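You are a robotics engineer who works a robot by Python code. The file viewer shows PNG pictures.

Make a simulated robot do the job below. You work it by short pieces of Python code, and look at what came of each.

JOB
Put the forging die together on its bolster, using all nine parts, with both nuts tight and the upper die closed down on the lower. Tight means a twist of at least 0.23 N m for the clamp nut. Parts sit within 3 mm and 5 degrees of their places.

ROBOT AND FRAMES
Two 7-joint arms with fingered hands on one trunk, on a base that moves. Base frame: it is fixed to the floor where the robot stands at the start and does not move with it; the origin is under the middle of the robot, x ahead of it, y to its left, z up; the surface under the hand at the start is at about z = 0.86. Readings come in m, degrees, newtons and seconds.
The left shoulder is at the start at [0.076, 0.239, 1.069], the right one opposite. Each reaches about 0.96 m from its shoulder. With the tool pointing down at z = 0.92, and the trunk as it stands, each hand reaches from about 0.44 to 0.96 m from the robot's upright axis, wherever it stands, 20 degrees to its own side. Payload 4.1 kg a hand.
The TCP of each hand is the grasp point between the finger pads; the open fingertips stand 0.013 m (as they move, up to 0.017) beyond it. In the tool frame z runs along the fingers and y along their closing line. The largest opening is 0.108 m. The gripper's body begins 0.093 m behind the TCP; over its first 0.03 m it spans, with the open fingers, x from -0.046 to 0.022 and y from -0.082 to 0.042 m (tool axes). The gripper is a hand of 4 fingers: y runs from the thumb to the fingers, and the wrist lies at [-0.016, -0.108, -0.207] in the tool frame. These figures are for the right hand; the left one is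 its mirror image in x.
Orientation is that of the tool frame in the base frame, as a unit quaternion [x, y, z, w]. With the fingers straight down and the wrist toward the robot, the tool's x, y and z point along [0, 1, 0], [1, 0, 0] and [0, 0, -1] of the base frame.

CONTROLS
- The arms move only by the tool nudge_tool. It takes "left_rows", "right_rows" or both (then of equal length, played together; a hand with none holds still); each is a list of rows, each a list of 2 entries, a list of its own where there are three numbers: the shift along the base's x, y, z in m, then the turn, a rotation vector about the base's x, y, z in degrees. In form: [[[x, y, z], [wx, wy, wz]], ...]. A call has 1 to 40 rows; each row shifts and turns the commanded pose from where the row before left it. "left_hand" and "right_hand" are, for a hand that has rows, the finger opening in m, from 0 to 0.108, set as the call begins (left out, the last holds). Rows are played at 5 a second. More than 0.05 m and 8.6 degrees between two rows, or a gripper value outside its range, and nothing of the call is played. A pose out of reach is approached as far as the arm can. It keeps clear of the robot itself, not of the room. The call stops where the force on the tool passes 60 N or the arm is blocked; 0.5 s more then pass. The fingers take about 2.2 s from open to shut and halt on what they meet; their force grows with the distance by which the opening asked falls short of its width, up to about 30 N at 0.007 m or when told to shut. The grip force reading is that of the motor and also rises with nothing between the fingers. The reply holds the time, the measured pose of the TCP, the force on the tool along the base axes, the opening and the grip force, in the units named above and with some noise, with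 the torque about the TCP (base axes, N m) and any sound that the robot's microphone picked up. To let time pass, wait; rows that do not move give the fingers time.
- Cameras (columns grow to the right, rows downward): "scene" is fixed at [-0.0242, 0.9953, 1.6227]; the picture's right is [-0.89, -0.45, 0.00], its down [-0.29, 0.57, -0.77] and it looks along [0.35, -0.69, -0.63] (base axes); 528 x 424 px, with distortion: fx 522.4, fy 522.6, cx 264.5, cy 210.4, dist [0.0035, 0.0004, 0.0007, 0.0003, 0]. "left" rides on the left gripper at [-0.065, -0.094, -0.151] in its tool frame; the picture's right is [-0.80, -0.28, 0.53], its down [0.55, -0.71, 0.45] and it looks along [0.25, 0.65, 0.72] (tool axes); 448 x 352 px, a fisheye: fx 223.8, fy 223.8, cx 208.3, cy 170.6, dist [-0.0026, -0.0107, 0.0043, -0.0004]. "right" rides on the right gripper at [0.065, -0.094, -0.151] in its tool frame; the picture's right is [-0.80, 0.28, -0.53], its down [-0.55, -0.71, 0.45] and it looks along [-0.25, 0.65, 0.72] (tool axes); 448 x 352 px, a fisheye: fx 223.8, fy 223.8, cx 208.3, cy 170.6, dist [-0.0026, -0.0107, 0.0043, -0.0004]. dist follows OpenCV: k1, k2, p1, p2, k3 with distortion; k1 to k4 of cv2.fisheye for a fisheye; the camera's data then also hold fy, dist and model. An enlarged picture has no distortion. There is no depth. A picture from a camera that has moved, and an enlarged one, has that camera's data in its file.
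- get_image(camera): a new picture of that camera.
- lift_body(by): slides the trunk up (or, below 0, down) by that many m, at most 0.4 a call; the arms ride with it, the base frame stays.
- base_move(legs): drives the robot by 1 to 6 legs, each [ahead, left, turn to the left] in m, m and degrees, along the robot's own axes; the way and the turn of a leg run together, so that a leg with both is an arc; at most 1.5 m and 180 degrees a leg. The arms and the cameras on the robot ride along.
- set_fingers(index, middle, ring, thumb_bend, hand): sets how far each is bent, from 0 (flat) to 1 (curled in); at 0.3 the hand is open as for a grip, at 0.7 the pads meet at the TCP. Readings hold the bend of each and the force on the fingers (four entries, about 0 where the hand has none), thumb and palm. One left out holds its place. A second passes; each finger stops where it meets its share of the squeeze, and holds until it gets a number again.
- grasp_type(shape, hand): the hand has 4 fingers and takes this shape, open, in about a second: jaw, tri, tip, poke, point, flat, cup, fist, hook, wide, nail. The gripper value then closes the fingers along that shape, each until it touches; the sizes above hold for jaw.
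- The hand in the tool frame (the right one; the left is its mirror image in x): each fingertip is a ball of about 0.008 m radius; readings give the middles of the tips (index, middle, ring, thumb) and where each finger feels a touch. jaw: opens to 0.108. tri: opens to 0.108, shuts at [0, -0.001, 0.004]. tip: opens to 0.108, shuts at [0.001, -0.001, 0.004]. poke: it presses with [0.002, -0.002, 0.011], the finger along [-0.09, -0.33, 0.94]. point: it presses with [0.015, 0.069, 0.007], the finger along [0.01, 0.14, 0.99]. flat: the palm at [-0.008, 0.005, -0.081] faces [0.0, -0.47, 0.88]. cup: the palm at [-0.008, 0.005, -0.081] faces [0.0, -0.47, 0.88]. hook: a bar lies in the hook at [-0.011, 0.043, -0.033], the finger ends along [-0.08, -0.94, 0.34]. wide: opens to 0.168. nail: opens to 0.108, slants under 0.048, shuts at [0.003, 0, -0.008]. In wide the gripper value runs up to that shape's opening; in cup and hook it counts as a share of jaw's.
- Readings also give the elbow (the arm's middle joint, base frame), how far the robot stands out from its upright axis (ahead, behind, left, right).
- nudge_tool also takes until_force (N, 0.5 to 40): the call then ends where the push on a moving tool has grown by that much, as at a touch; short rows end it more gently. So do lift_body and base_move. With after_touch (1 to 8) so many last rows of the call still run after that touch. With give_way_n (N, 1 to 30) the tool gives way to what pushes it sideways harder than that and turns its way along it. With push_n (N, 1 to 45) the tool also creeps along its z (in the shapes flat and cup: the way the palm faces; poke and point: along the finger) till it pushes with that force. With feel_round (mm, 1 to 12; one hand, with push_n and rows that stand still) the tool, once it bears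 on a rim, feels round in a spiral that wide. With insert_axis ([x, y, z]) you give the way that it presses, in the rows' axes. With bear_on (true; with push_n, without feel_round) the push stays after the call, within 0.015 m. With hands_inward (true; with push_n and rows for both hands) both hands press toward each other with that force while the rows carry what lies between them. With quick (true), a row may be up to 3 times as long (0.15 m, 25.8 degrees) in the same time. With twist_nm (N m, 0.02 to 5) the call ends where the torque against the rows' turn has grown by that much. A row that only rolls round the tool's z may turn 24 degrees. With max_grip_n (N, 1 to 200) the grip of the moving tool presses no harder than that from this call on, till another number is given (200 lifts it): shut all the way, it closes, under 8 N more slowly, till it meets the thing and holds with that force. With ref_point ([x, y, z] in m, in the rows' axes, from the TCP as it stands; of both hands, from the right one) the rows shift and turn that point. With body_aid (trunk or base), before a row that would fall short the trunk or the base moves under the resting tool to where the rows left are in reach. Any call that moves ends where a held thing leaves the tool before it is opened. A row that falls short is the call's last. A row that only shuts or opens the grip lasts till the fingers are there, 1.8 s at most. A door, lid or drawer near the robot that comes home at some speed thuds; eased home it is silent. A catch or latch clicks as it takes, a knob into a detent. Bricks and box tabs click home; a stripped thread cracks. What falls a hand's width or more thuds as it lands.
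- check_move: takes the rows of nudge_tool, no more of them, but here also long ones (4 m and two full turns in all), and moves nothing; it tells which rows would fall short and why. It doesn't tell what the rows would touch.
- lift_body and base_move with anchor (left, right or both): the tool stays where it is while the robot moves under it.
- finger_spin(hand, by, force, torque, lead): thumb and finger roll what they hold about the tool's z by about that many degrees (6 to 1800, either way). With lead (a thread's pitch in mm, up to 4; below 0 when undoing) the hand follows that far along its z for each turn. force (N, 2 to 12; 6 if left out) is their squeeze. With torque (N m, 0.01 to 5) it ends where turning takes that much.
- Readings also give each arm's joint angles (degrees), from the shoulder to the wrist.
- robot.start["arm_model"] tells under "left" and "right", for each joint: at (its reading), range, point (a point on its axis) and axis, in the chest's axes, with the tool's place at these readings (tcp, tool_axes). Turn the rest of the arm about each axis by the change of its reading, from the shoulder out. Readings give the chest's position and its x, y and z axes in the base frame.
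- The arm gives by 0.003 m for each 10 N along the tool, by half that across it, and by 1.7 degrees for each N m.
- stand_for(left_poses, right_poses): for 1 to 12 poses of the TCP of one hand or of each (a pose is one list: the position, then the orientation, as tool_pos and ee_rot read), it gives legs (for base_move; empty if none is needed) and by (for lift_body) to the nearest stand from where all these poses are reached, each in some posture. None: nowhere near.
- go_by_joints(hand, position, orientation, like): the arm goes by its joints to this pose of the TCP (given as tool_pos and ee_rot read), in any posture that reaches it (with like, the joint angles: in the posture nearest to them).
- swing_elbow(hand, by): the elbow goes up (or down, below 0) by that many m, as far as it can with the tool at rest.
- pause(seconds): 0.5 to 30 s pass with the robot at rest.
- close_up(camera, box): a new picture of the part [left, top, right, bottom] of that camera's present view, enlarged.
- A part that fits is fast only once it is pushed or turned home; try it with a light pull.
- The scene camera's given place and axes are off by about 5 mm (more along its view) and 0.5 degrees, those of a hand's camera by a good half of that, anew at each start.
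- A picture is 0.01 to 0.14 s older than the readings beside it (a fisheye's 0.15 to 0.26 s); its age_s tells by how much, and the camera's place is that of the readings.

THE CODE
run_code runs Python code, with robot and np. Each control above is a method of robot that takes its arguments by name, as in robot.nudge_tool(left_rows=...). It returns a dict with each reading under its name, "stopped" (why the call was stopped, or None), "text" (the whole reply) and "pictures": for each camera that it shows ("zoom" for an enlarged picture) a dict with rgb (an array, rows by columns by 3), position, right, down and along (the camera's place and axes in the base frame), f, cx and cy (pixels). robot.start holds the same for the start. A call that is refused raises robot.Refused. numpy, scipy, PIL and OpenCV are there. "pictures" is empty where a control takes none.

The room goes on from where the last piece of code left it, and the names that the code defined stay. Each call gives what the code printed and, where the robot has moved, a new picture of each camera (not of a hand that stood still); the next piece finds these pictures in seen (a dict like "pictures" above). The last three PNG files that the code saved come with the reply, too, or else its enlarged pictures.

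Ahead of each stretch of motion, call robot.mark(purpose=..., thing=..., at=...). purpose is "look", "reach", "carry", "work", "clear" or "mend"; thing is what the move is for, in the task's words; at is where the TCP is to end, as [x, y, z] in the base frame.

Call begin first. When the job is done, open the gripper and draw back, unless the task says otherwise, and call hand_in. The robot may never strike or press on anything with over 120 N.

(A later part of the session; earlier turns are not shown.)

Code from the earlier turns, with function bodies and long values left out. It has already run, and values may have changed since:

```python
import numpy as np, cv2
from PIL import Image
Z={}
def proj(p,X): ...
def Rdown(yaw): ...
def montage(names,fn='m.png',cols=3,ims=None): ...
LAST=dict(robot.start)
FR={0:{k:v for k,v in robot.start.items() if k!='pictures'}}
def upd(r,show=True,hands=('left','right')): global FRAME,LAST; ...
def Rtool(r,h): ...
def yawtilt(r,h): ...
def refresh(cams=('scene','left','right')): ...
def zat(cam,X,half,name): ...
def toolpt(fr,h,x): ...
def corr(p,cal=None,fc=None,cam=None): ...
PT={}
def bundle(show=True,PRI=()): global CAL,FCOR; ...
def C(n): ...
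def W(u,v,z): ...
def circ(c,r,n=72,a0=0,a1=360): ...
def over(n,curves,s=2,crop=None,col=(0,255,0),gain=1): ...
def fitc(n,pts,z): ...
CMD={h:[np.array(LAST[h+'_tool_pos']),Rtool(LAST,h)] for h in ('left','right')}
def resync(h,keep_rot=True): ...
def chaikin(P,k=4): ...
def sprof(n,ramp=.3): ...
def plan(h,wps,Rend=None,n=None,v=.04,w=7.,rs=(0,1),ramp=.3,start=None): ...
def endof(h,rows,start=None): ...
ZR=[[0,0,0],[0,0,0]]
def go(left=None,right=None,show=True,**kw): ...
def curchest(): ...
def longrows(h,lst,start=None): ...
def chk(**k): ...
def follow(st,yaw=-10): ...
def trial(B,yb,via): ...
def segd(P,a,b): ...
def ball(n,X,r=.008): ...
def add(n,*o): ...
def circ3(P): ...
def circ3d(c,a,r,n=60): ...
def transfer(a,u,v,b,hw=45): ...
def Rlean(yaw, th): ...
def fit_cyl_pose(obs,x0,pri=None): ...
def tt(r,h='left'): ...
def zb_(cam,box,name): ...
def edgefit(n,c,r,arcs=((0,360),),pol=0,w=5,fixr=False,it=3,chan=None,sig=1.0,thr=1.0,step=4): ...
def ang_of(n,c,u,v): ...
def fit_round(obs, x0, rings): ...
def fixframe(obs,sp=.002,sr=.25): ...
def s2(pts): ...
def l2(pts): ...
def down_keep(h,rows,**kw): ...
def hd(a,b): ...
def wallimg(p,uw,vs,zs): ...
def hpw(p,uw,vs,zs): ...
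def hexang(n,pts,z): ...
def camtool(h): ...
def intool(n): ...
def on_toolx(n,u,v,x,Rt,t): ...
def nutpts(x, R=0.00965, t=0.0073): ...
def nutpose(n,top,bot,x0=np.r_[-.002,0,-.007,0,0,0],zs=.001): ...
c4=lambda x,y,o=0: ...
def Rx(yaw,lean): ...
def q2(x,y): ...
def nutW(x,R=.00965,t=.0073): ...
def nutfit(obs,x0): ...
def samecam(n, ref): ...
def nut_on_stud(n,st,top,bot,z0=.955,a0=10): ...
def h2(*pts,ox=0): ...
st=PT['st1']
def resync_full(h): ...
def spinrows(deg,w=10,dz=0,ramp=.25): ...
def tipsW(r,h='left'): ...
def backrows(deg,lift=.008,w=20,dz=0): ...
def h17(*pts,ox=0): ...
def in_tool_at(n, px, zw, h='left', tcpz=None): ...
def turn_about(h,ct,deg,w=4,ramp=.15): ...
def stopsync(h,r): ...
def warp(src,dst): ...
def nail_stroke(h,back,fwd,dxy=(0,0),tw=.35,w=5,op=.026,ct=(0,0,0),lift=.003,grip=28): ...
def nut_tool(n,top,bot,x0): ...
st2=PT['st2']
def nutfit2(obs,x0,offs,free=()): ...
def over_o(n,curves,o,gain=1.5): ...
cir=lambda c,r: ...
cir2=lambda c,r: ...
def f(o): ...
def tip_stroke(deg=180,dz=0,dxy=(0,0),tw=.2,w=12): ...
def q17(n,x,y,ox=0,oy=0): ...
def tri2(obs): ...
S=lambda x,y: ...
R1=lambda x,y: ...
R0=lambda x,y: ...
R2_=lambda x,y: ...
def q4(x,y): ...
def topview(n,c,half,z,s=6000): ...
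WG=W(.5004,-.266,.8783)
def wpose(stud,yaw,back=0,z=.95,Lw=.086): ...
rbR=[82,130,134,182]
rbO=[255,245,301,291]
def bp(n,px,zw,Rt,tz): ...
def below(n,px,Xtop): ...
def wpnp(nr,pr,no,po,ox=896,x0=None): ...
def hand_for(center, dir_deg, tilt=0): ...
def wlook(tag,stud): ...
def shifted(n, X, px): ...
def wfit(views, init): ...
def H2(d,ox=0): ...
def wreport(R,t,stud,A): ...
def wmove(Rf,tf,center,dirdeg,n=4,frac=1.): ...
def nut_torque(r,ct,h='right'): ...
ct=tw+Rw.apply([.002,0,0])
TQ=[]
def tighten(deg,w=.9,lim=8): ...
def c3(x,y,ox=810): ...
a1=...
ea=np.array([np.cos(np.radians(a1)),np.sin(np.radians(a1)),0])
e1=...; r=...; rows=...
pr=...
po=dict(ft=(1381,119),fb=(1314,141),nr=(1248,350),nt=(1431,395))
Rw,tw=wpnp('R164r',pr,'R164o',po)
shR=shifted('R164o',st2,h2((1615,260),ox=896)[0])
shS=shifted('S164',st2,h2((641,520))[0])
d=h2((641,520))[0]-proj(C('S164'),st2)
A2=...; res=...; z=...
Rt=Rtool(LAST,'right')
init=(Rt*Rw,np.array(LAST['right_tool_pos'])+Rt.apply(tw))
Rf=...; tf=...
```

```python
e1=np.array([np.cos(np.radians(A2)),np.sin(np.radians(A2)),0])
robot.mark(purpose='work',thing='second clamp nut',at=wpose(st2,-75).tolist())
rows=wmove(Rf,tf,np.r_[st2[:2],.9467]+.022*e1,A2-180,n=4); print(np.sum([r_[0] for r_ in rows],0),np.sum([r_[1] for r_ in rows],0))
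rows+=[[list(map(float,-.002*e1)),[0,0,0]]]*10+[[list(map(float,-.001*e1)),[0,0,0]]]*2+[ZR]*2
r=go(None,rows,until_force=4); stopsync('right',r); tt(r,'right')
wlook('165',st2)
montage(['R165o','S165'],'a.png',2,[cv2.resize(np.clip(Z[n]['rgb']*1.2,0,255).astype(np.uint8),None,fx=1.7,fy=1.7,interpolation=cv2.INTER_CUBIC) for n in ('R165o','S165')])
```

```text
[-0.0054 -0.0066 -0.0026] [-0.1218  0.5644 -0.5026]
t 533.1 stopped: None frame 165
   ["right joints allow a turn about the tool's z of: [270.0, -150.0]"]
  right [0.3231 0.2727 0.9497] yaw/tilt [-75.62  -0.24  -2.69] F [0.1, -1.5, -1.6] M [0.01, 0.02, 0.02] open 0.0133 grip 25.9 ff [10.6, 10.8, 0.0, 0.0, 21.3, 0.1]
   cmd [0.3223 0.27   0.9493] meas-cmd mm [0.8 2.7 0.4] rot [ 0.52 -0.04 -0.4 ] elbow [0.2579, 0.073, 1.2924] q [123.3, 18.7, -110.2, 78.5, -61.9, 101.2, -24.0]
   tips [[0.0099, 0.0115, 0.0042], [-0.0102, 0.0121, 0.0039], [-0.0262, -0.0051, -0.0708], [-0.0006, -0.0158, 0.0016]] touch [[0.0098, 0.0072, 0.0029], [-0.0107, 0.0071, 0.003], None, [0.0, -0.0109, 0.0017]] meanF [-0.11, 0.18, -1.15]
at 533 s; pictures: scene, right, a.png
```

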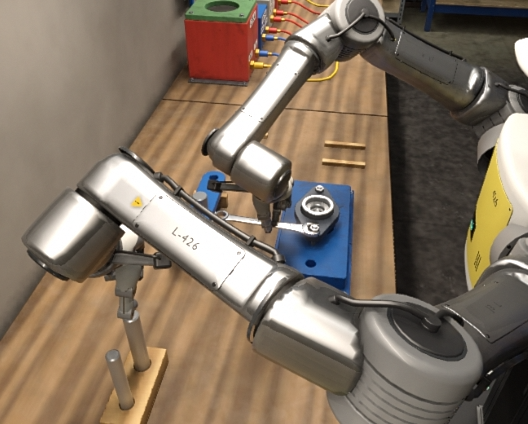

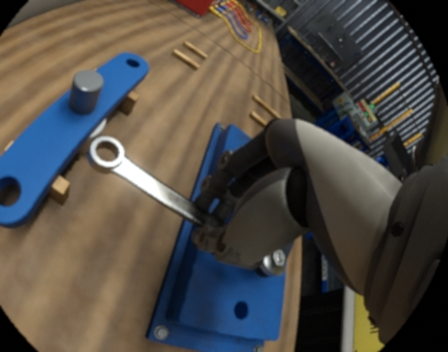

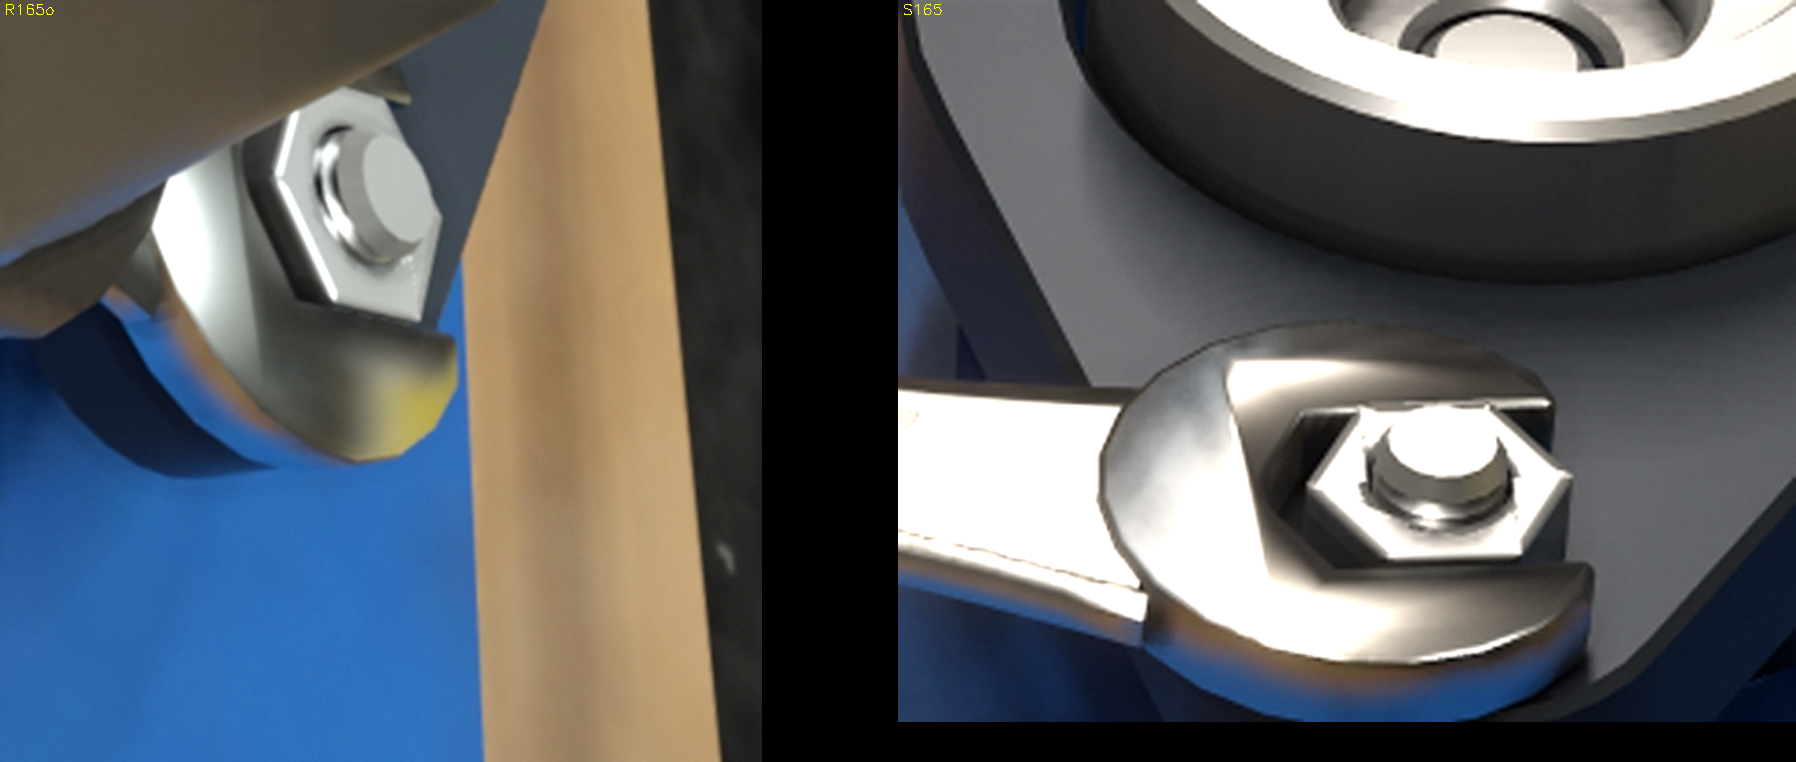

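```python
ct=tw+Rw.apply([.001,0,0])
r=tighten(8,lim=7)
zat('scene',st2-[0,0,.006]+.012*e1,11,'S166')
montage(['S165','S166'],'a.png',2,[cv2.resize(Z[n]['rgb'][180:400,150:420],None,fx=3,fy=3,interpolation=cv2.INTER_CUBIC) for n in ('S165','S166')])
```

```text
536.2 None [-83.55  -0.77  -2.68] []
   torque about stud 0.408 (force part 0.398, Mz 0.01) [-1.3   4.28 -1.23]
at 536 s; pictures: scene, right, a.png
```

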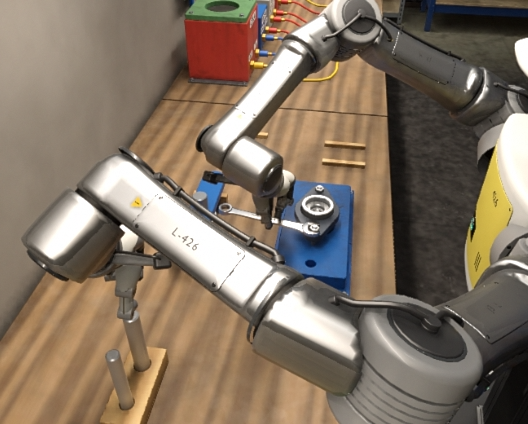

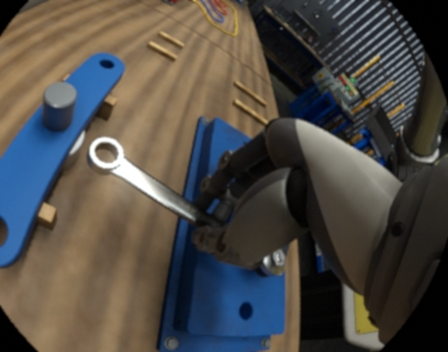

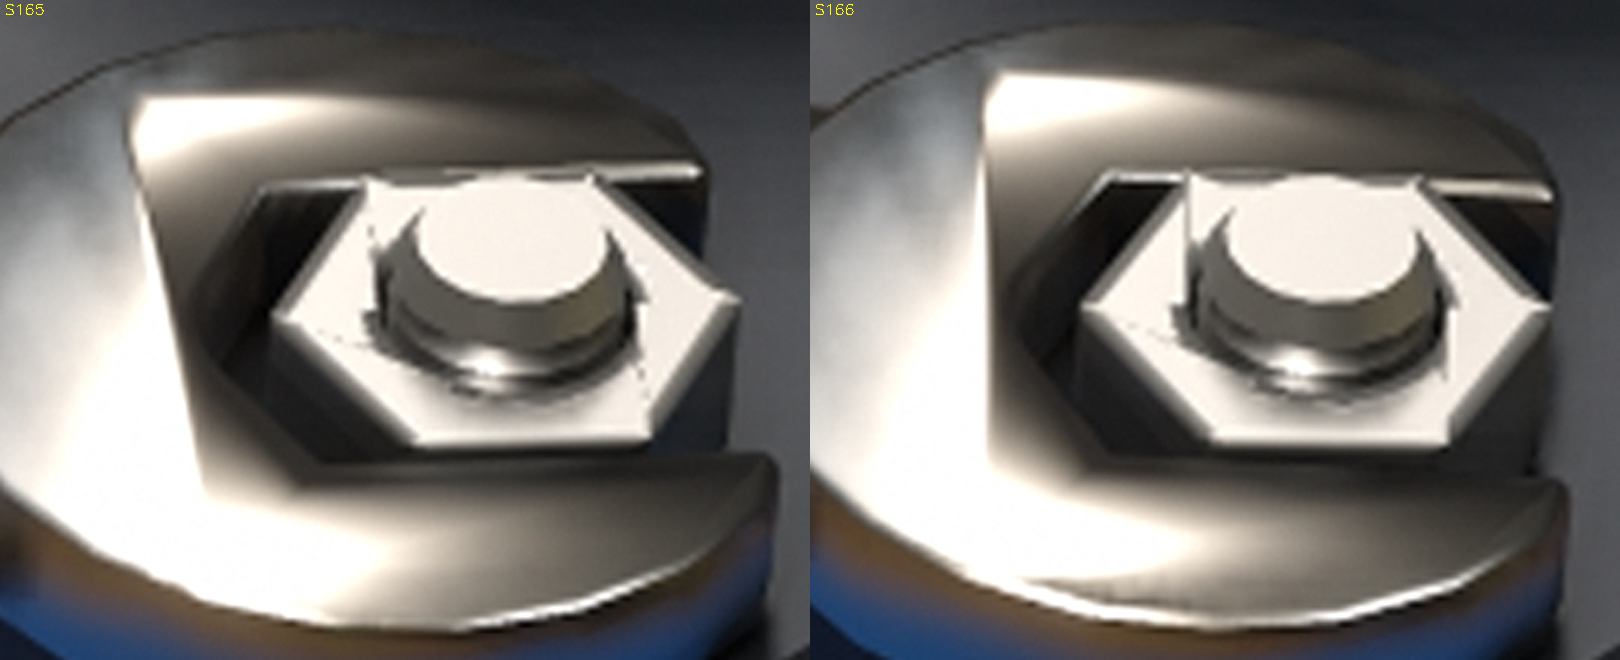

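```python
a2=A2-3.5
rows=turn_about('right',ct,4.3,w=1.6,ramp=.2)
ea=np.array([np.cos(np.radians(a2)),np.sin(np.radians(a2)),0])
rows+=[[list(map(float,ea*s_)),[0,0,0]] for s_ in (.002,.004,.005,.005,.005)]
robot.mark(purpose='carry',thing='wrench',at=WG.tolist())
r=go(None,rows,until_force=7); stopsync('right',r); tt(r,'right')
if not r['stopped']:
    ph,Rh=hand_for(W(.5027,-.352,.8757+.009),-57.4); p0=CMD['right'][0].copy(); print(p0,ph)
    rows=plan('right',[p0+[.008,.002,.045],[.43,.12,1.0],ph+[-.02,.02,.07],ph],Rh,w=6,v=.028,rs=(.08,.85))+[ZR]
    c=chk(right_rows=rows); print(len(rows),c)
    if c==['every row is in reach']:
        r=go(None,rows); tt(r,'right')
        refresh(); zb_('right',rbR,'R168r'); zb_('right',rbO,'R168o'); zat('scene',WG,36,'S168'); zat('scene',np.array([.257,.185,.945]),40,'S168b')
        montage(['R168r','R168o','S168','S168b'],'a.png',2)
```

```text
t 538.4 stopped: None frame 167
   ["right joints allow a turn about the tool's z of: [220.0, -150.0]"]
  right [0.3425 0.2753 0.9481] yaw/tilt [-79.18  -0.54  -2.81] F [-0.6, -0.6, -0.8] M [0.04, 0.0, -0.01] open 0.0134 grip 25.8 ff [10.6, 11.0, 0.1, 0.0, 21.4, 0.0]
   cmd [0.3426 0.2738 0.9493] meas-cmd mm [-0.1  1.5 -1.2] rot [ 0.37  0.06 -0.27] elbow [0.2634, 0.0809, 1.2794] q [121.6, 17.9, -111.0, 73.0, -61.5, 103.3, -24.9]
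   tips [[0.0093, 0.0108, 0.0038], [-0.01, 0.012, 0.004], [-0.0262, -0.0051, -0.0708], [0.0004, -0.016, 0.0018]] touch [[0.01, 0.0072, 0.0029], [-0.0098, 0.007, 0.0033], None, [-0.0004, -0.0106, 0.0021]] meanF None
[0.3426 0.2738 0.9493] [ 0.5571 -0.0993  0.8874]
34 ['every row is in reach']
t 546.4 stopped: None frame 168
   ["right joints allow a turn about the tool's z of: [350.0, -10.0]"]
  right [ 0.5577 -0.0973  0.8885] yaw/tilt [16.21  2.02 -0.37] F [0.5, -0.1, -0.5] M [-0.01, -0.01, 0.01] open 0.0134 grip 26.2 ff [10.6, 10.9, 0.0, 0.0, 21.5, 0.0]
   cmd [ 0.5571 -0.0993  0.8874] meas-cmd mm [0.6 2.  1.1] rot [ 0.2   0.43 -0.3 ] elbow [0.2104, -0.3346, 1.2252] q [104.2, 82.0, -117.6, 92.4, -89.1, 32.6, -149.1]
   tips [[0.0093, 0.0108, 0.0038], [-0.01, 0.012, 0.004], [-0.0262, -0.0051, -0.0708], [0.0004, -0.016, 0.0018]] touch [[0.01, 0.0068, 0.0032], [-0.0104, 0.0067, 0.0035], None, [0.0007, -0.0111, 0.0022]] meanF None
at 546 s; pictures: scene, right, a.png
```

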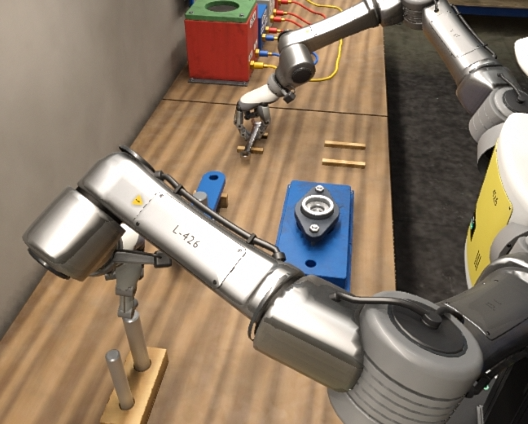

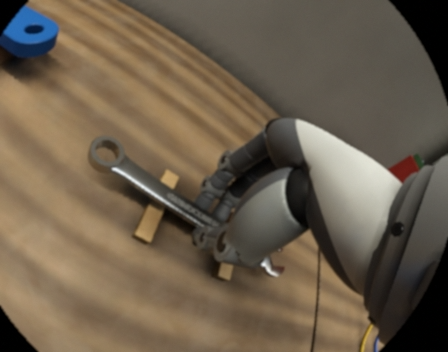

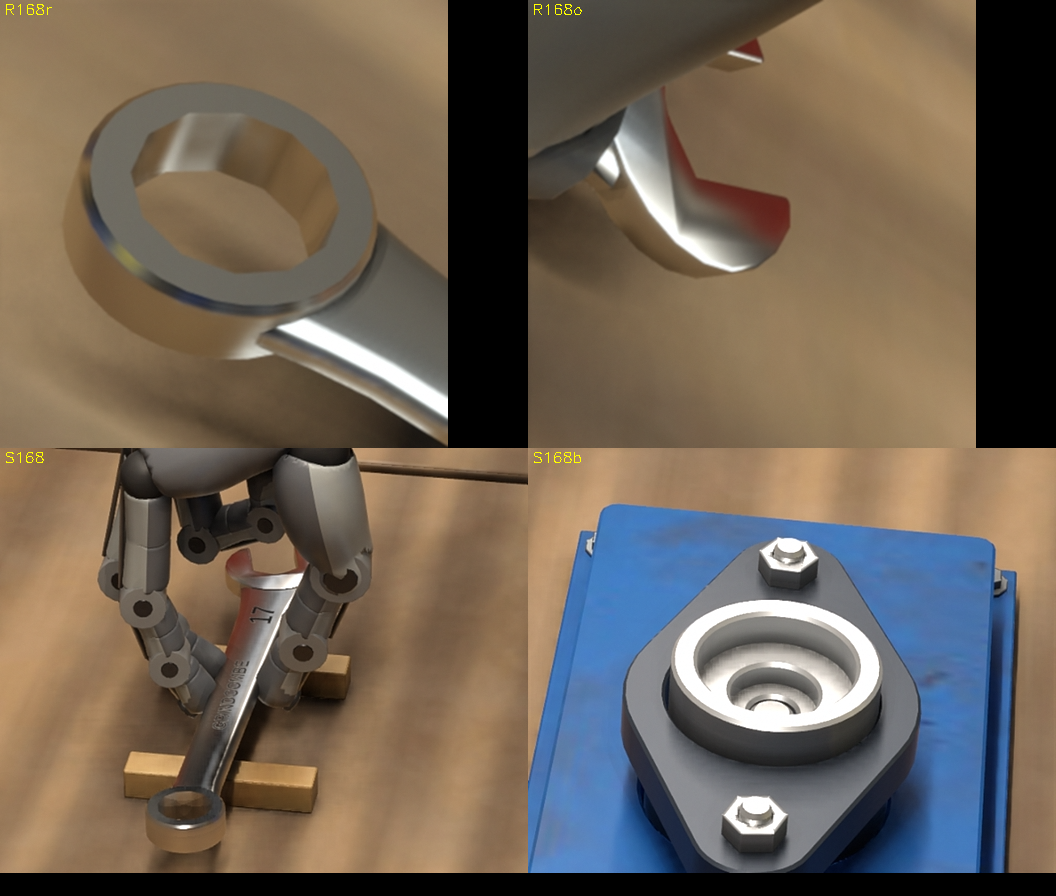

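```python
rows=[[[0,-.001,-.003],[0,0,0]]]*2+[[[0,0,-.0015],[0,0,0]]]*5
r=down_keep('right',rows,until_force=3)
for f in range(1,62):
    q=FR.get(f)
    if q:
        for h in ('left','right'):
            if q[h+'_grasp_force']>4: print(f,h,q[h+'_shape'],q[h+'_opening'],q[h+'_grasp_force'],q[h+'_wrist_force'],q[h+'_tool_pos'])
```

```text
t 548.5 stopped: stopped in row 7 (right hand): the force on the tool changed by as much as was asked; the commanded pose now lies on the row's line, as far along as the tool got frame 169
   ["right joints allow a turn about the tool's z of: [350.0, 0.0]", "stopped in row 7 (right hand): the force on the tool changed by as much as was asked; the commanded pose now lies on the row's line, as far along as the tool got"]
  right [ 0.559  -0.0986  0.8777] yaw/tilt [16.12  2.04 -0.53] F [-1.0, -0.1, 0.8] M [-0.02, 0.01, 0.01] open 0.0135 grip 25.8 ff [10.6, 11.0, 0.0, 0.0, 21.8, 0.0]
   cmd [ 0.5571 -0.1013  0.8739] meas-cmd mm [1.9 2.7 3.8] rot [ 0.04  0.41 -0.39] elbow [0.2157, -0.3347, 1.2209] q [102.9, 81.6, -117.6, 92.1, -89.9, 31.5, -148.5]
   tips [[0.0093, 0.0108, 0.0038], [-0.01, 0.012, 0.004], [-0.0262, -0.0051, -0.0708], [0.0004, -0.016, 0.0018]] touch [[0.0105, 0.0065, 0.0028], [-0.0098, 0.0069, 0.0027], None, [0.0, -0.0111, 0.0024]] meanF None
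6 left jaw 0.0071 10.3 [-0.4, 0.3, -0.3] [0.6507, 0.4182, 0.9137]
7 left jaw 0.0 4.5 [-0.2, -0.6, -0.6] [0.3652, 0.261, 1.038]
13 left tip 0.0084 7.8 [-0.2, 0.3, -0.4] [0.3766, 0.389, 0.8754]
14 left tip 0.009 8.0 [0.0, 0.5, 0.0] [0.3767, 0.3889, 0.8754]
16 left tip 0.0001 7.8 [0.0, 0.6, -0.2] [0.3781, 0.3895, 0.8986]
18 left tip 0.0228 19.8 [-0.2, 0.2, 0.2] [0.3765, 0.3736, 0.879]
19 left tip 0.0216 19.8 [0.8, 0.9, -0.3] [0.3766, 0.3735, 0.8792]
20 left tip 0.0213 19.6 [-0.1, -0.5, -0.9] [0.378, 0.3747, 0.8861]
21 left tip 0.02 19.7 [0.9, 0.0, -1.6] [0.3781, 0.3746, 0.886]
22 left tip 0.0196 19.8 [-0.4, -0.3, -1.0] [0.332, 0.5007, 0.889]
23 left tip 0.0202 19.8 [0.2, -0.4, -1.4] [0.3328, 0.5013, 0.8803]
29 left jaw 0.0228 15.2 [-0.1, 0.2, 0.6] [0.3315, 0.5007, 0.8793]
30 left jaw 0.021 17.3 [-0.5, -0.2, -0.7] [0.3317, 0.5006, 0.8795]
31 left jaw 0.0193 19.7 [-0.2, 0.2, -1.6] [0.3316, 0.4995, 0.8908]
32 left jaw 0.0197 20.4 [-0.3, 0.2, -2.1] [0.3316, 0.4995, 0.8907]
33 left jaw 0.0193 19.9 [0.0, 0.0, -1.1] [0.2556, 0.1837, 0.9322]
34 left jaw 0.02 19.7 [0.8, -0.9, -1.3] [0.2578, 0.1867, 0.906]
35 left jaw 0.02 19.4 [-0.1, -0.4, -1.1] [0.2577, 0.1866, 0.906]
40 right tri 0.0633 30.0 [-1.8, 0.7, 0.0] [0.7423, -0.043, 0.8837]
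41 right tri 0.0628 30.0 [-1.3, 0.4, 1.0] [0.7423, -0.0431, 0.8838]
42 right tri 0.0616 30.3 [0.7, 0.5, -8.5] [0.739, -0.0414, 0.896]
43 right tri 0.0616 30.0 [0.7, 0.4, -8.3] [0.7391, -0.0413, 0.8958]
44 right tri 0.0602 29.6 [0.1, 0.4, -8.7] [0.2577, 0.1879, 0.9671]
45 right tri 0.0595 30.2 [0.4, 0.6, -7.2] [0.2558, 0.1877, 0.9158]
46 right tri 0.0598 30.3 [-0.8, 0.0, -6.2] [0.2559, 0.1877, 0.9158]
49 right tri 0.0498 30.2 [1.0, -0.9, -3.1] [0.4293, -0.0738, 0.8897]
50 right tri 0.0487 29.6 [0.8, 0.3, -7.5] [0.2549, 0.1872, 0.9754]
51 right tri 0.0484 30.0 [-0.2, -0.5, -7.1] [0.2584, 0.1862, 0.9458]
52 right tri 0.0484 29.9 [-0.4, -0.4, -7.7] [0.2584, 0.1862, 0.9458]
56 right tri 0.0887 29.4 [-2.5, -1.6, -0.5] [0.3114, -0.1503, 0.8852]
57 right tri 0.0882 29.7 [0.2, -1.0, -8.2] [0.2543, 0.1874, 0.9755]
58 right tri 0.0881 30.5 [0.6, 0.3, -5.1] [0.2564, 0.1876, 0.9408]
59 right tri 0.0881 30.2 [-0.1, 0.2, -6.1] [0.2564, 0.1876, 0.9408]
at 548 s; pictures: scene, right
```

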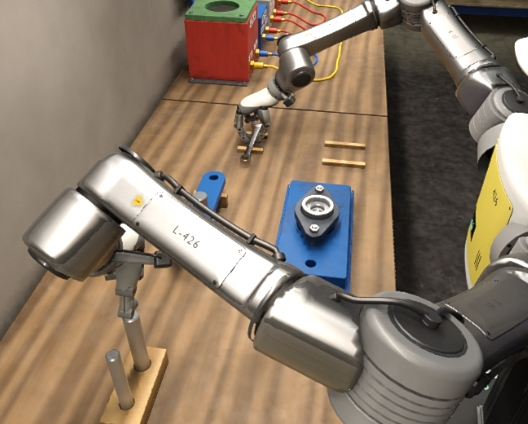

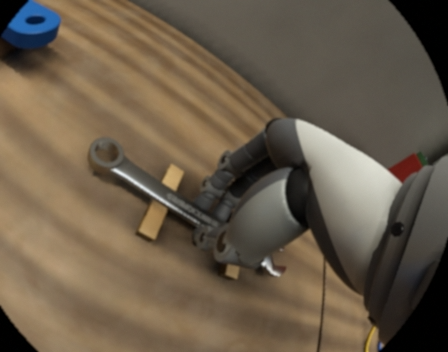

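```python
refresh()
zb_('left',[200,215,310,335],'L169p'); zb_('scene',[80,295,200,424],'S169p')
pB,pS=PT['pilB'],PT['pilS']
ov=lambda n:over(n,[cir(pB,.0125),cir(pS,.01),cir(np.r_[pB[:2],.895],.0125),cir(np.r_[pS[:2],.895],.01)],gain=1.3)
montage(['L169p','S169p'],'a.png',2,[ov('L169p'),ov('S169p')])
montage(['R74upL','R74upR','R74shank'],'b.png',3,[over(n,[cir(PT[k],r) for r in rr],s=1,gain=1.2) for n,k,rr in (('R74upL','upL',(.0105,.0145)),('R74upR','upR',(.0105,.0145)),('R74shank','shank',(.015,)))])
print([(n,Z[n]['cam'],Z[n]['frame']) for n in Z if 'up' in n.lower() or 'shank' in n.lower() or 'pil' in n.lower()])
```

```text
[('L0shank', 'left', 0), ('L0upL', 'left', 0), ('L0upR', 'left', 0), ('L0pil', 'left', 0), ('R0upR', 'right', 0), ('S0shank', 'scene', 0), ('S0upL', 'scene', 0), ('S0upR', 'scene', 0), ('S0pil', 'scene', 0), ('R1upL', 'right', 1), ('R1shank', 'right', 1), ('R1upR', 'right', 1), ('L1pil', 'left', 1), ('L1upL', 'left', 1), ('L1shank', 'left', 1), ('S1upR', 'scene', 1), ('L2upL', 'left', 2), ('L2shank', 'left', 2), ('L2upR', 'left', 2), ('L2pil', 'left', 2), ('R2upR', 'right', 2), ('S7up', 'scene', 7), ('L7upL', 'left', 7), ('L8upL', 'left', 8), ('L16upL', 'left', 16), ('L16shank', 'left', 16), ('L27upL', 'left', 27), ('L27shank', 'left', 27), ('L27pilB', 'left', 27), ('R44shank', 'right', 44), ('R44upL', 'right', 44), ('R49upR', 'right', 49), ('R50shank', 'right', 50), ('R50upL', 'right', 50), ('R57shank', 'right', 57), ('R57upL', 'right', 57), ('R74upR', 'right', 74), ('R74shank', 'right', 74), ('R74upL', 'right', 74)]
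at 548 s; pictures: b.png
```

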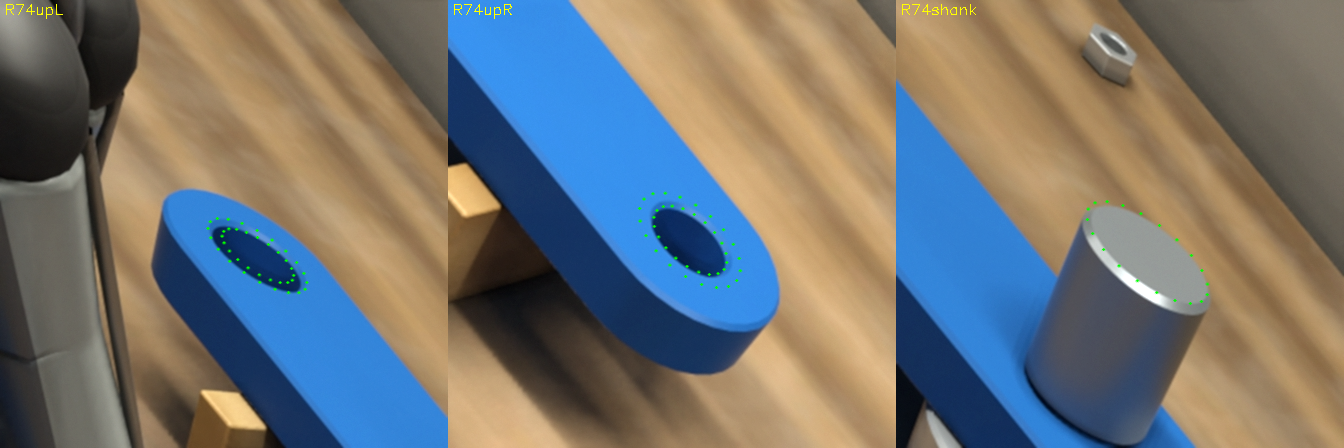

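```python
Image.fromarray(ov('L169p')).save('a.png'); Image.fromarray(ov('S169p')).save('b.png')
```

```text
at 548 s; pictures: a.png, b.png
```

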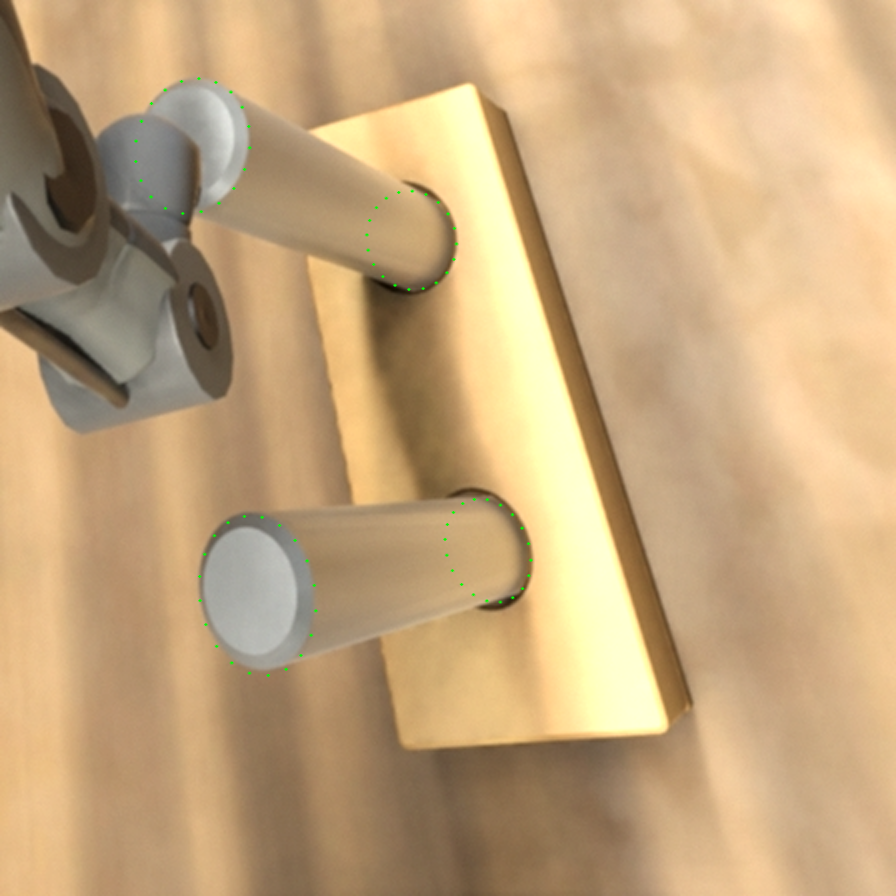

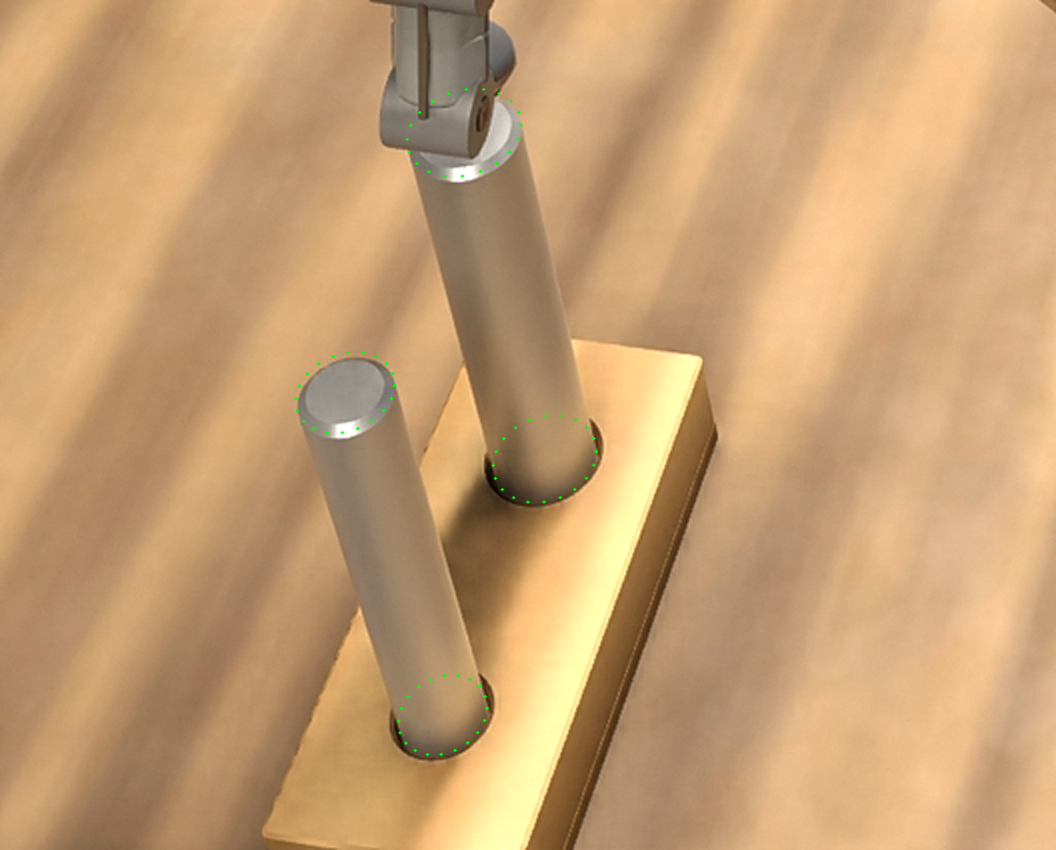

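```python
park=np.array([.36,-.085,.985])
p0=CMD['right'][0].copy()
for yw in (38,30,22,16):
    Rr=[ZR]*3+plan('right',[p0+[0,0,.05],[.47,-.095,.98],park],Rdown(yw),n=15)
    c=chk(right_rows=Rr); print(yw,c)
    if c==['every row is in reach']: break
gB=np.r_[pB[:2]+[.0003,.001],.998]
L=plan('left',[np.r_[gB[:2],1.055],gB],Rdown(-35),n=18,rs=(0,.6))
print(chk(left_rows=L,right_rows=Rr))
h2_=PT['h2']; h1_=PT['h1']
for yw in (-35,-50,-70):
    print(yw,chk(left_rows=longrows('left',[(gB,-35),(gB+[0,0,.09],-35),(np.r_[h2_[:2],1.06],yw),(np.r_[h2_[:2],.995],yw)],None)))
for yw in (-60,-70,-80,-95):
    print('h1',yw,chk(left_rows=longrows('left',[(np.r_[pS[:2],.998],-60),(np.r_[pS[:2],1.07],-60),(np.r_[h1_[:2],1.06],yw),(np.r_[h1_[:2],.995],yw)],None)))
```

```text
38 ['every row is in reach']
['every row is in reach']
-35 ['every row is in reach']
-50 ['every row is in reach']
-70 ['every row is in reach']
h1 -60 ['every row is in reach']
h1 -70 ['every row is in reach']
h1 -80 ['every row is in reach']
h1 -95 ['every row is in reach']
at 548 s; pictures: scene
```

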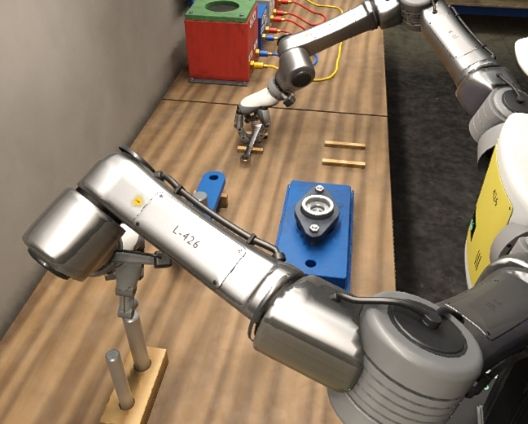

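```python
robot.mark(purpose='reach',thing='big guide pillar',at=gB.tolist())
r=robot.grasp_type(shape='tri',hand='left'); upd(r,hands=('left',))
r=go(L+[ZR],Rr+[ZR],left_hand=0.048,right_hand=0.045,max_grip_n=200); tt(r)
refresh()
zat('left',gB,42,'L171'); zat('scene',gB,24,'S171'); zat('scene',WG,36,'S171w')
montage(['L171','S171','S171w'],'a.png',3,[over('L171',[cir(pB,.0125)],s=1,gain=1.3),over('S171',[cir(pB,.0125)],s=1,gain=1.3),Z['S171w']['rgb']])
```

```text
t 549.4 stopped: None frame 170
  left [0.3687 0.6158 1.0599] yaw/tilt [-60.2   -0.61  -0.4 ] F [-0.5, 1.0, 0.2] M [-0.04, 0.01, 0.01] open 0.1019 grip 0.0 ff [0.1, 0.1, 0.0, 0.0, 0.0, 0.0]
t 553.7 stopped: None frame 171
   ["left joints allow a turn about the tool's z of: [140.0, -210.0]", "right joints allow a turn about the tool's z of: [350.0, 0.0]"]
  left [0.3786 0.6277 0.9934] yaw/tilt [-35.49  -0.3   -0.41] F [-0.5, 0.7, 0.8] M [0.01, 0.0, 0.06] open 0.0487 grip 0.1 ff [0.0, 0.0, 0.1, 0.0, 0.2, 0.0]
  right [ 0.3614 -0.0819  0.9839] yaw/tilt [37.79 -0.51 -0.  ] F [-0.2, 0.2, 0.9] M [0.01, 0.03, 0.02] open 0.0456 grip 0.1 ff [0.0, 0.0, 0.0, 0.1, 0.1, 0.0]
   cmd [0.3785 0.6276 0.998 ] meas-cmd mm [ 0.1  0.1 -4.6] rot [-0.41  0.3  -0.49] elbow [-0.0453, 0.7162, 1.2411] q [105.7, 84.0, -100.2, 98.8, 125.3, -49.3, -22.7]
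   cmd [ 0.36  -0.085  0.985] meas-cmd mm [ 1.4  3.1 -1.1] rot [-0.01  0.51 -0.21] elbow [0.074, -0.4164, 1.2181] q [111.6, 106.1, -106.4, 121.1, -78.0, 48.7, -170.3]
   tips [[-0.0087, 0.0318, 0.004], [0.0099, 0.031, 0.0036], [0.0274, -0.0069, -0.0594], [0.0031, -0.0318, 0.0028]] touch None meanF None
at 554 s; pictures: scene, right, left, a.png
```

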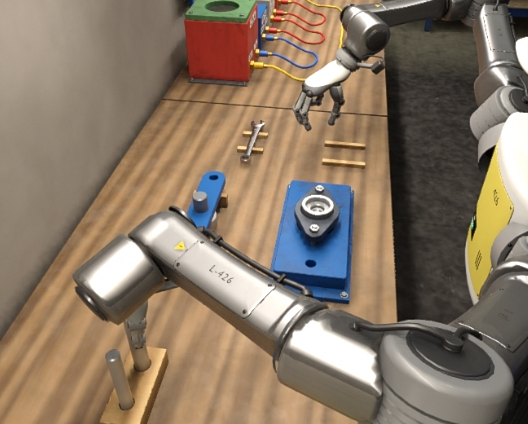

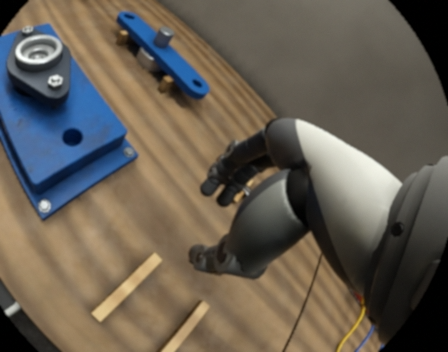

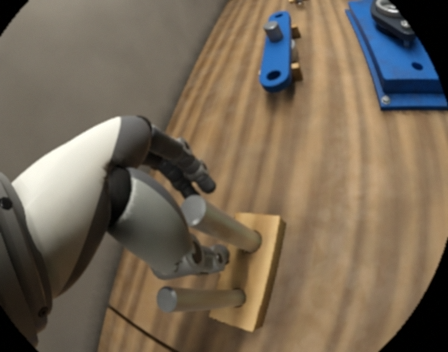

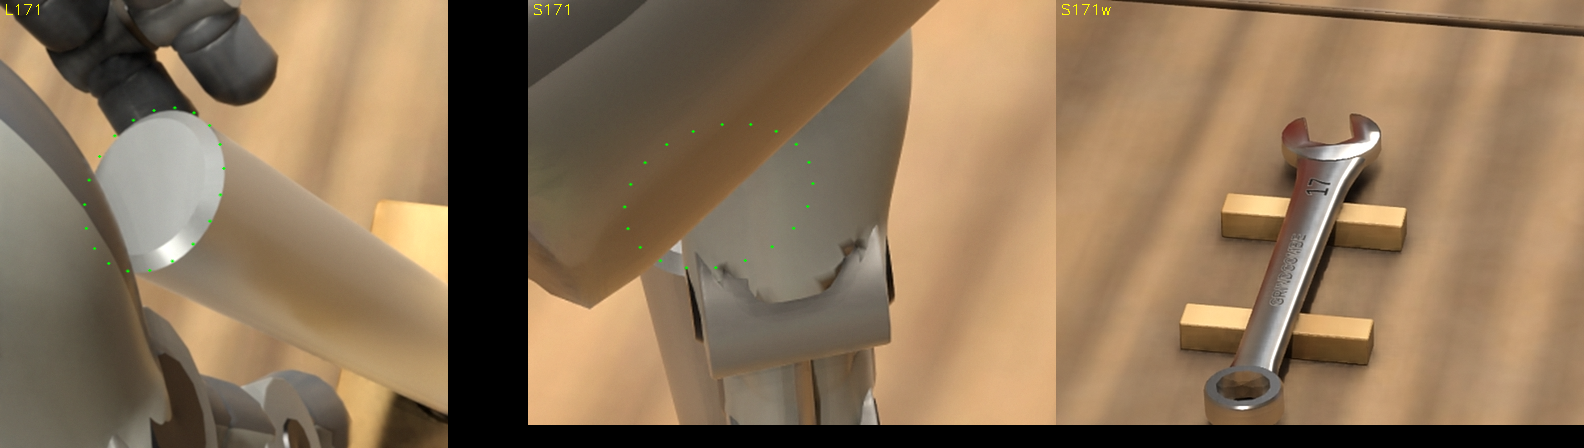

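```python
pbox=[170,180,280,290]
r=go([ZR]*3,left_hand=0.,max_grip_n=26); tt(r); zb_('left',pbox,'L172')
robot.mark(purpose='carry',thing='big guide pillar',at=[float(h2_[0]),float(h2_[1]),1.0])
r=go([[[0,0,z],[0,0,0]] for z in (.002,.005,.006,.005,.002)]+[ZR]*2); tt(r)
refresh(('left',)); zb_('left',pbox,'L173')
montage(['L172','L173'],'a.png',2,[over(n,[],gain=1.2) for n in ('L172','L173')])
```

```text
t 556.0 stopped: None frame 172
   ["left joints allow a turn about the tool's z of: [140.0, -210.0]"]
  left [0.3784 0.6257 0.9934] yaw/tilt [-35.49  -0.25  -0.52] F [0.7, 0.1, -0.3] M [-0.02, 0.0, -0.01] open 0.0182 grip 18.8 ff [7.3, 8.5, 0.1, 0.1, 15.8, 0.0]
   cmd [0.3785 0.6276 0.998 ] meas-cmd mm [-0.1 -1.9 -4.6] rot [-0.52  0.25 -0.49] elbow [-0.0445, 0.721, 1.2384] q [105.7, 84.0, -100.2, 99.0, 125.2, -49.2, -22.5]
   tips [[-0.0094, 0.0138, 0.0043], [0.0099, 0.0149, 0.0032], [0.0267, -0.0076, -0.0652], [-0.0005, -0.0174, 0.0037]] touch [[-0.0062, 0.0099, 0.004], [0.0073, 0.0106, 0.0044], None, [0.0001, -0.0117, 0.0029]] meanF [0.29, 0.08, 0.21]
t 557.9 stopped: None frame 173
   ["left joints allow a turn about the tool's z of: [90.0, -210.0]"]
  left [0.3784 0.6264 1.0136] yaw/tilt [-35.49  -0.25  -0.52] F [1.1, -0.4, -6.3] M [0.0, -0.02, 0.02] open 0.0144 grip 26.3 ff [12.9, 18.6, 0.0, 0.0, 23.8, 0.0]
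   cmd [0.3785 0.6276 1.018 ] meas-cmd mm [-0.1 -1.2 -4.4] rot [-0.52  0.25 -0.49] elbow [-0.0476, 0.7189, 1.2441] q [106.9, 84.3, -98.8, 98.2, 125.6, -51.7, -21.9]
   tips [[-0.01, 0.013, 0.0035], [0.0081, 0.0153, 0.0046], [0.0264, -0.0051, -0.0708], [0.0006, -0.0168, 0.0029]] touch [[-0.0071, 0.01, 0.0034], [0.0071, 0.011, 0.0051], None, [0.0007, -0.0126, 0.0034]] meanF [0.17, 0.05, -5.83]
at 558 s; pictures: scene, left, a.png
```

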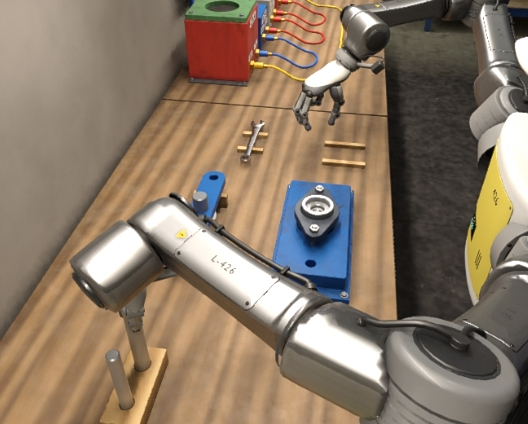

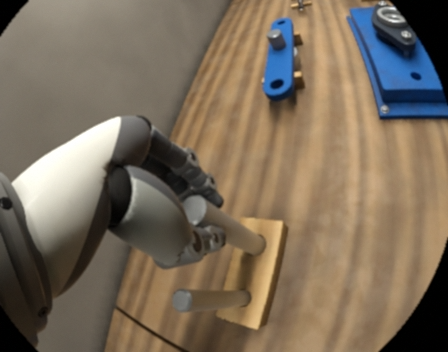

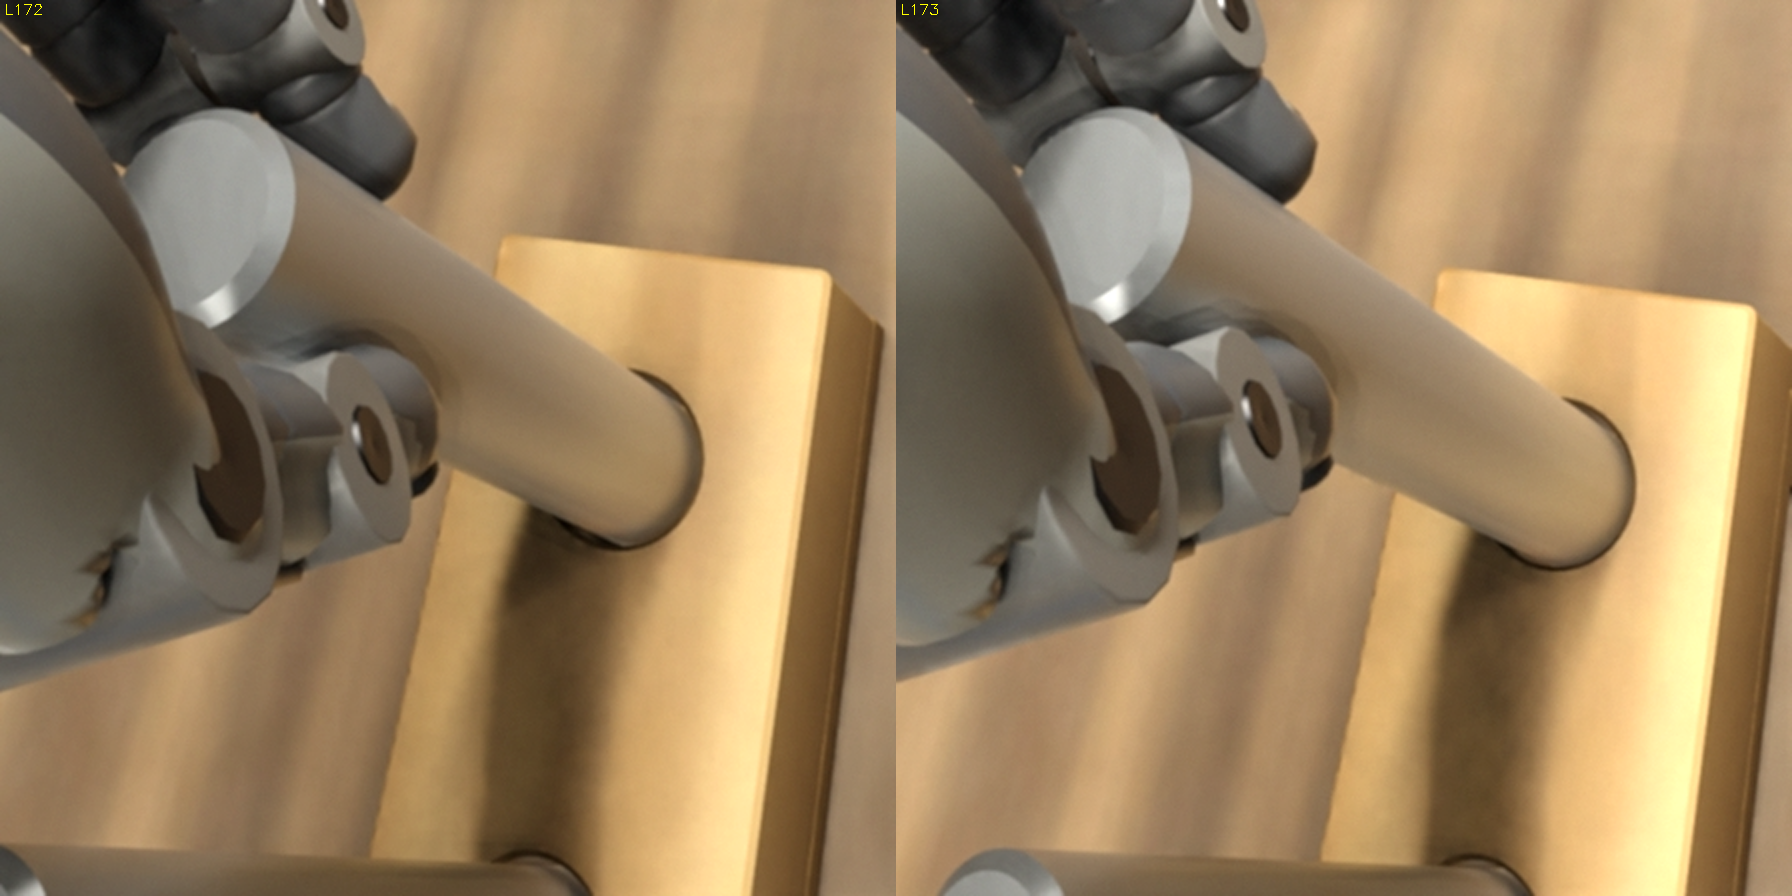

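```python
p0=CMD['left'][0].copy(); hv=np.r_[h2_[:2]+[0,.001],1.048]
rows=plan('left',[p0+[0,0,.075],W(.46,.33,1.085),W(.42,-.005,1.075),hv+[.005,0,.014],hv],Rdown(-40),v=.03,ramp=.3)+[ZR]
c=chk(left_rows=rows); print(len(rows),c)
def plook(tag,hole):
    refresh(); zat('left',hole+[0,0,.008],16,f'L{tag}'); zat('right',hole+[0,0,.012],22,f'R{tag}'); zat('scene',hole+[0,0,.012],14,f'S{tag}'); zb_('left',pbox,f'L{tag}w')
if c==['every row is in reach']:
    r=go(rows); tt(r); plook('174',h2_)
    montage(['L174','R174'],'a.png',2,[over(n,[cir(h2_,.0143)],gain=1.2) for n in ('L174','R174')])
    montage(['L174w','S174'],'b.png',2)
```

```text
30 ['every row is in reach']
t 565.2 stopped: None frame 174
   ["left joints allow a turn about the tool's z of: [170.0, -100.0]"]
  left [0.292  0.0702 1.0438] yaw/tilt [-40.1   -0.47  -0.35] F [-0.8, 0.7, -5.0] M [-0.05, 0.03, 0.03] open 0.0141 grip 26.2 ff [13.6, 18.7, 0.1, 0.0, 23.5, 0.0]
   cmd [0.2929 0.0717 1.048 ] meas-cmd mm [-0.9 -1.5 -4.2] rot [-0.35  0.47 -0.1 ] elbow [0.1008, 0.452, 1.3876] q [136.0, 37.1, -101.7, 124.9, 83.4, -34.0, 75.2]
   tips [[-0.0096, 0.0121, 0.0044], [0.0086, 0.015, 0.0037], [0.0264, -0.0051, -0.0708], [-0.001, -0.0179, 0.0032]] touch [[-0.0062, 0.0087, 0.003], [0.0059, 0.0115, 0.0043], None, [0.0009, -0.0126, 0.0038]] meanF None
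at 565 s; pictures: scene, left, a.png, b.png
```

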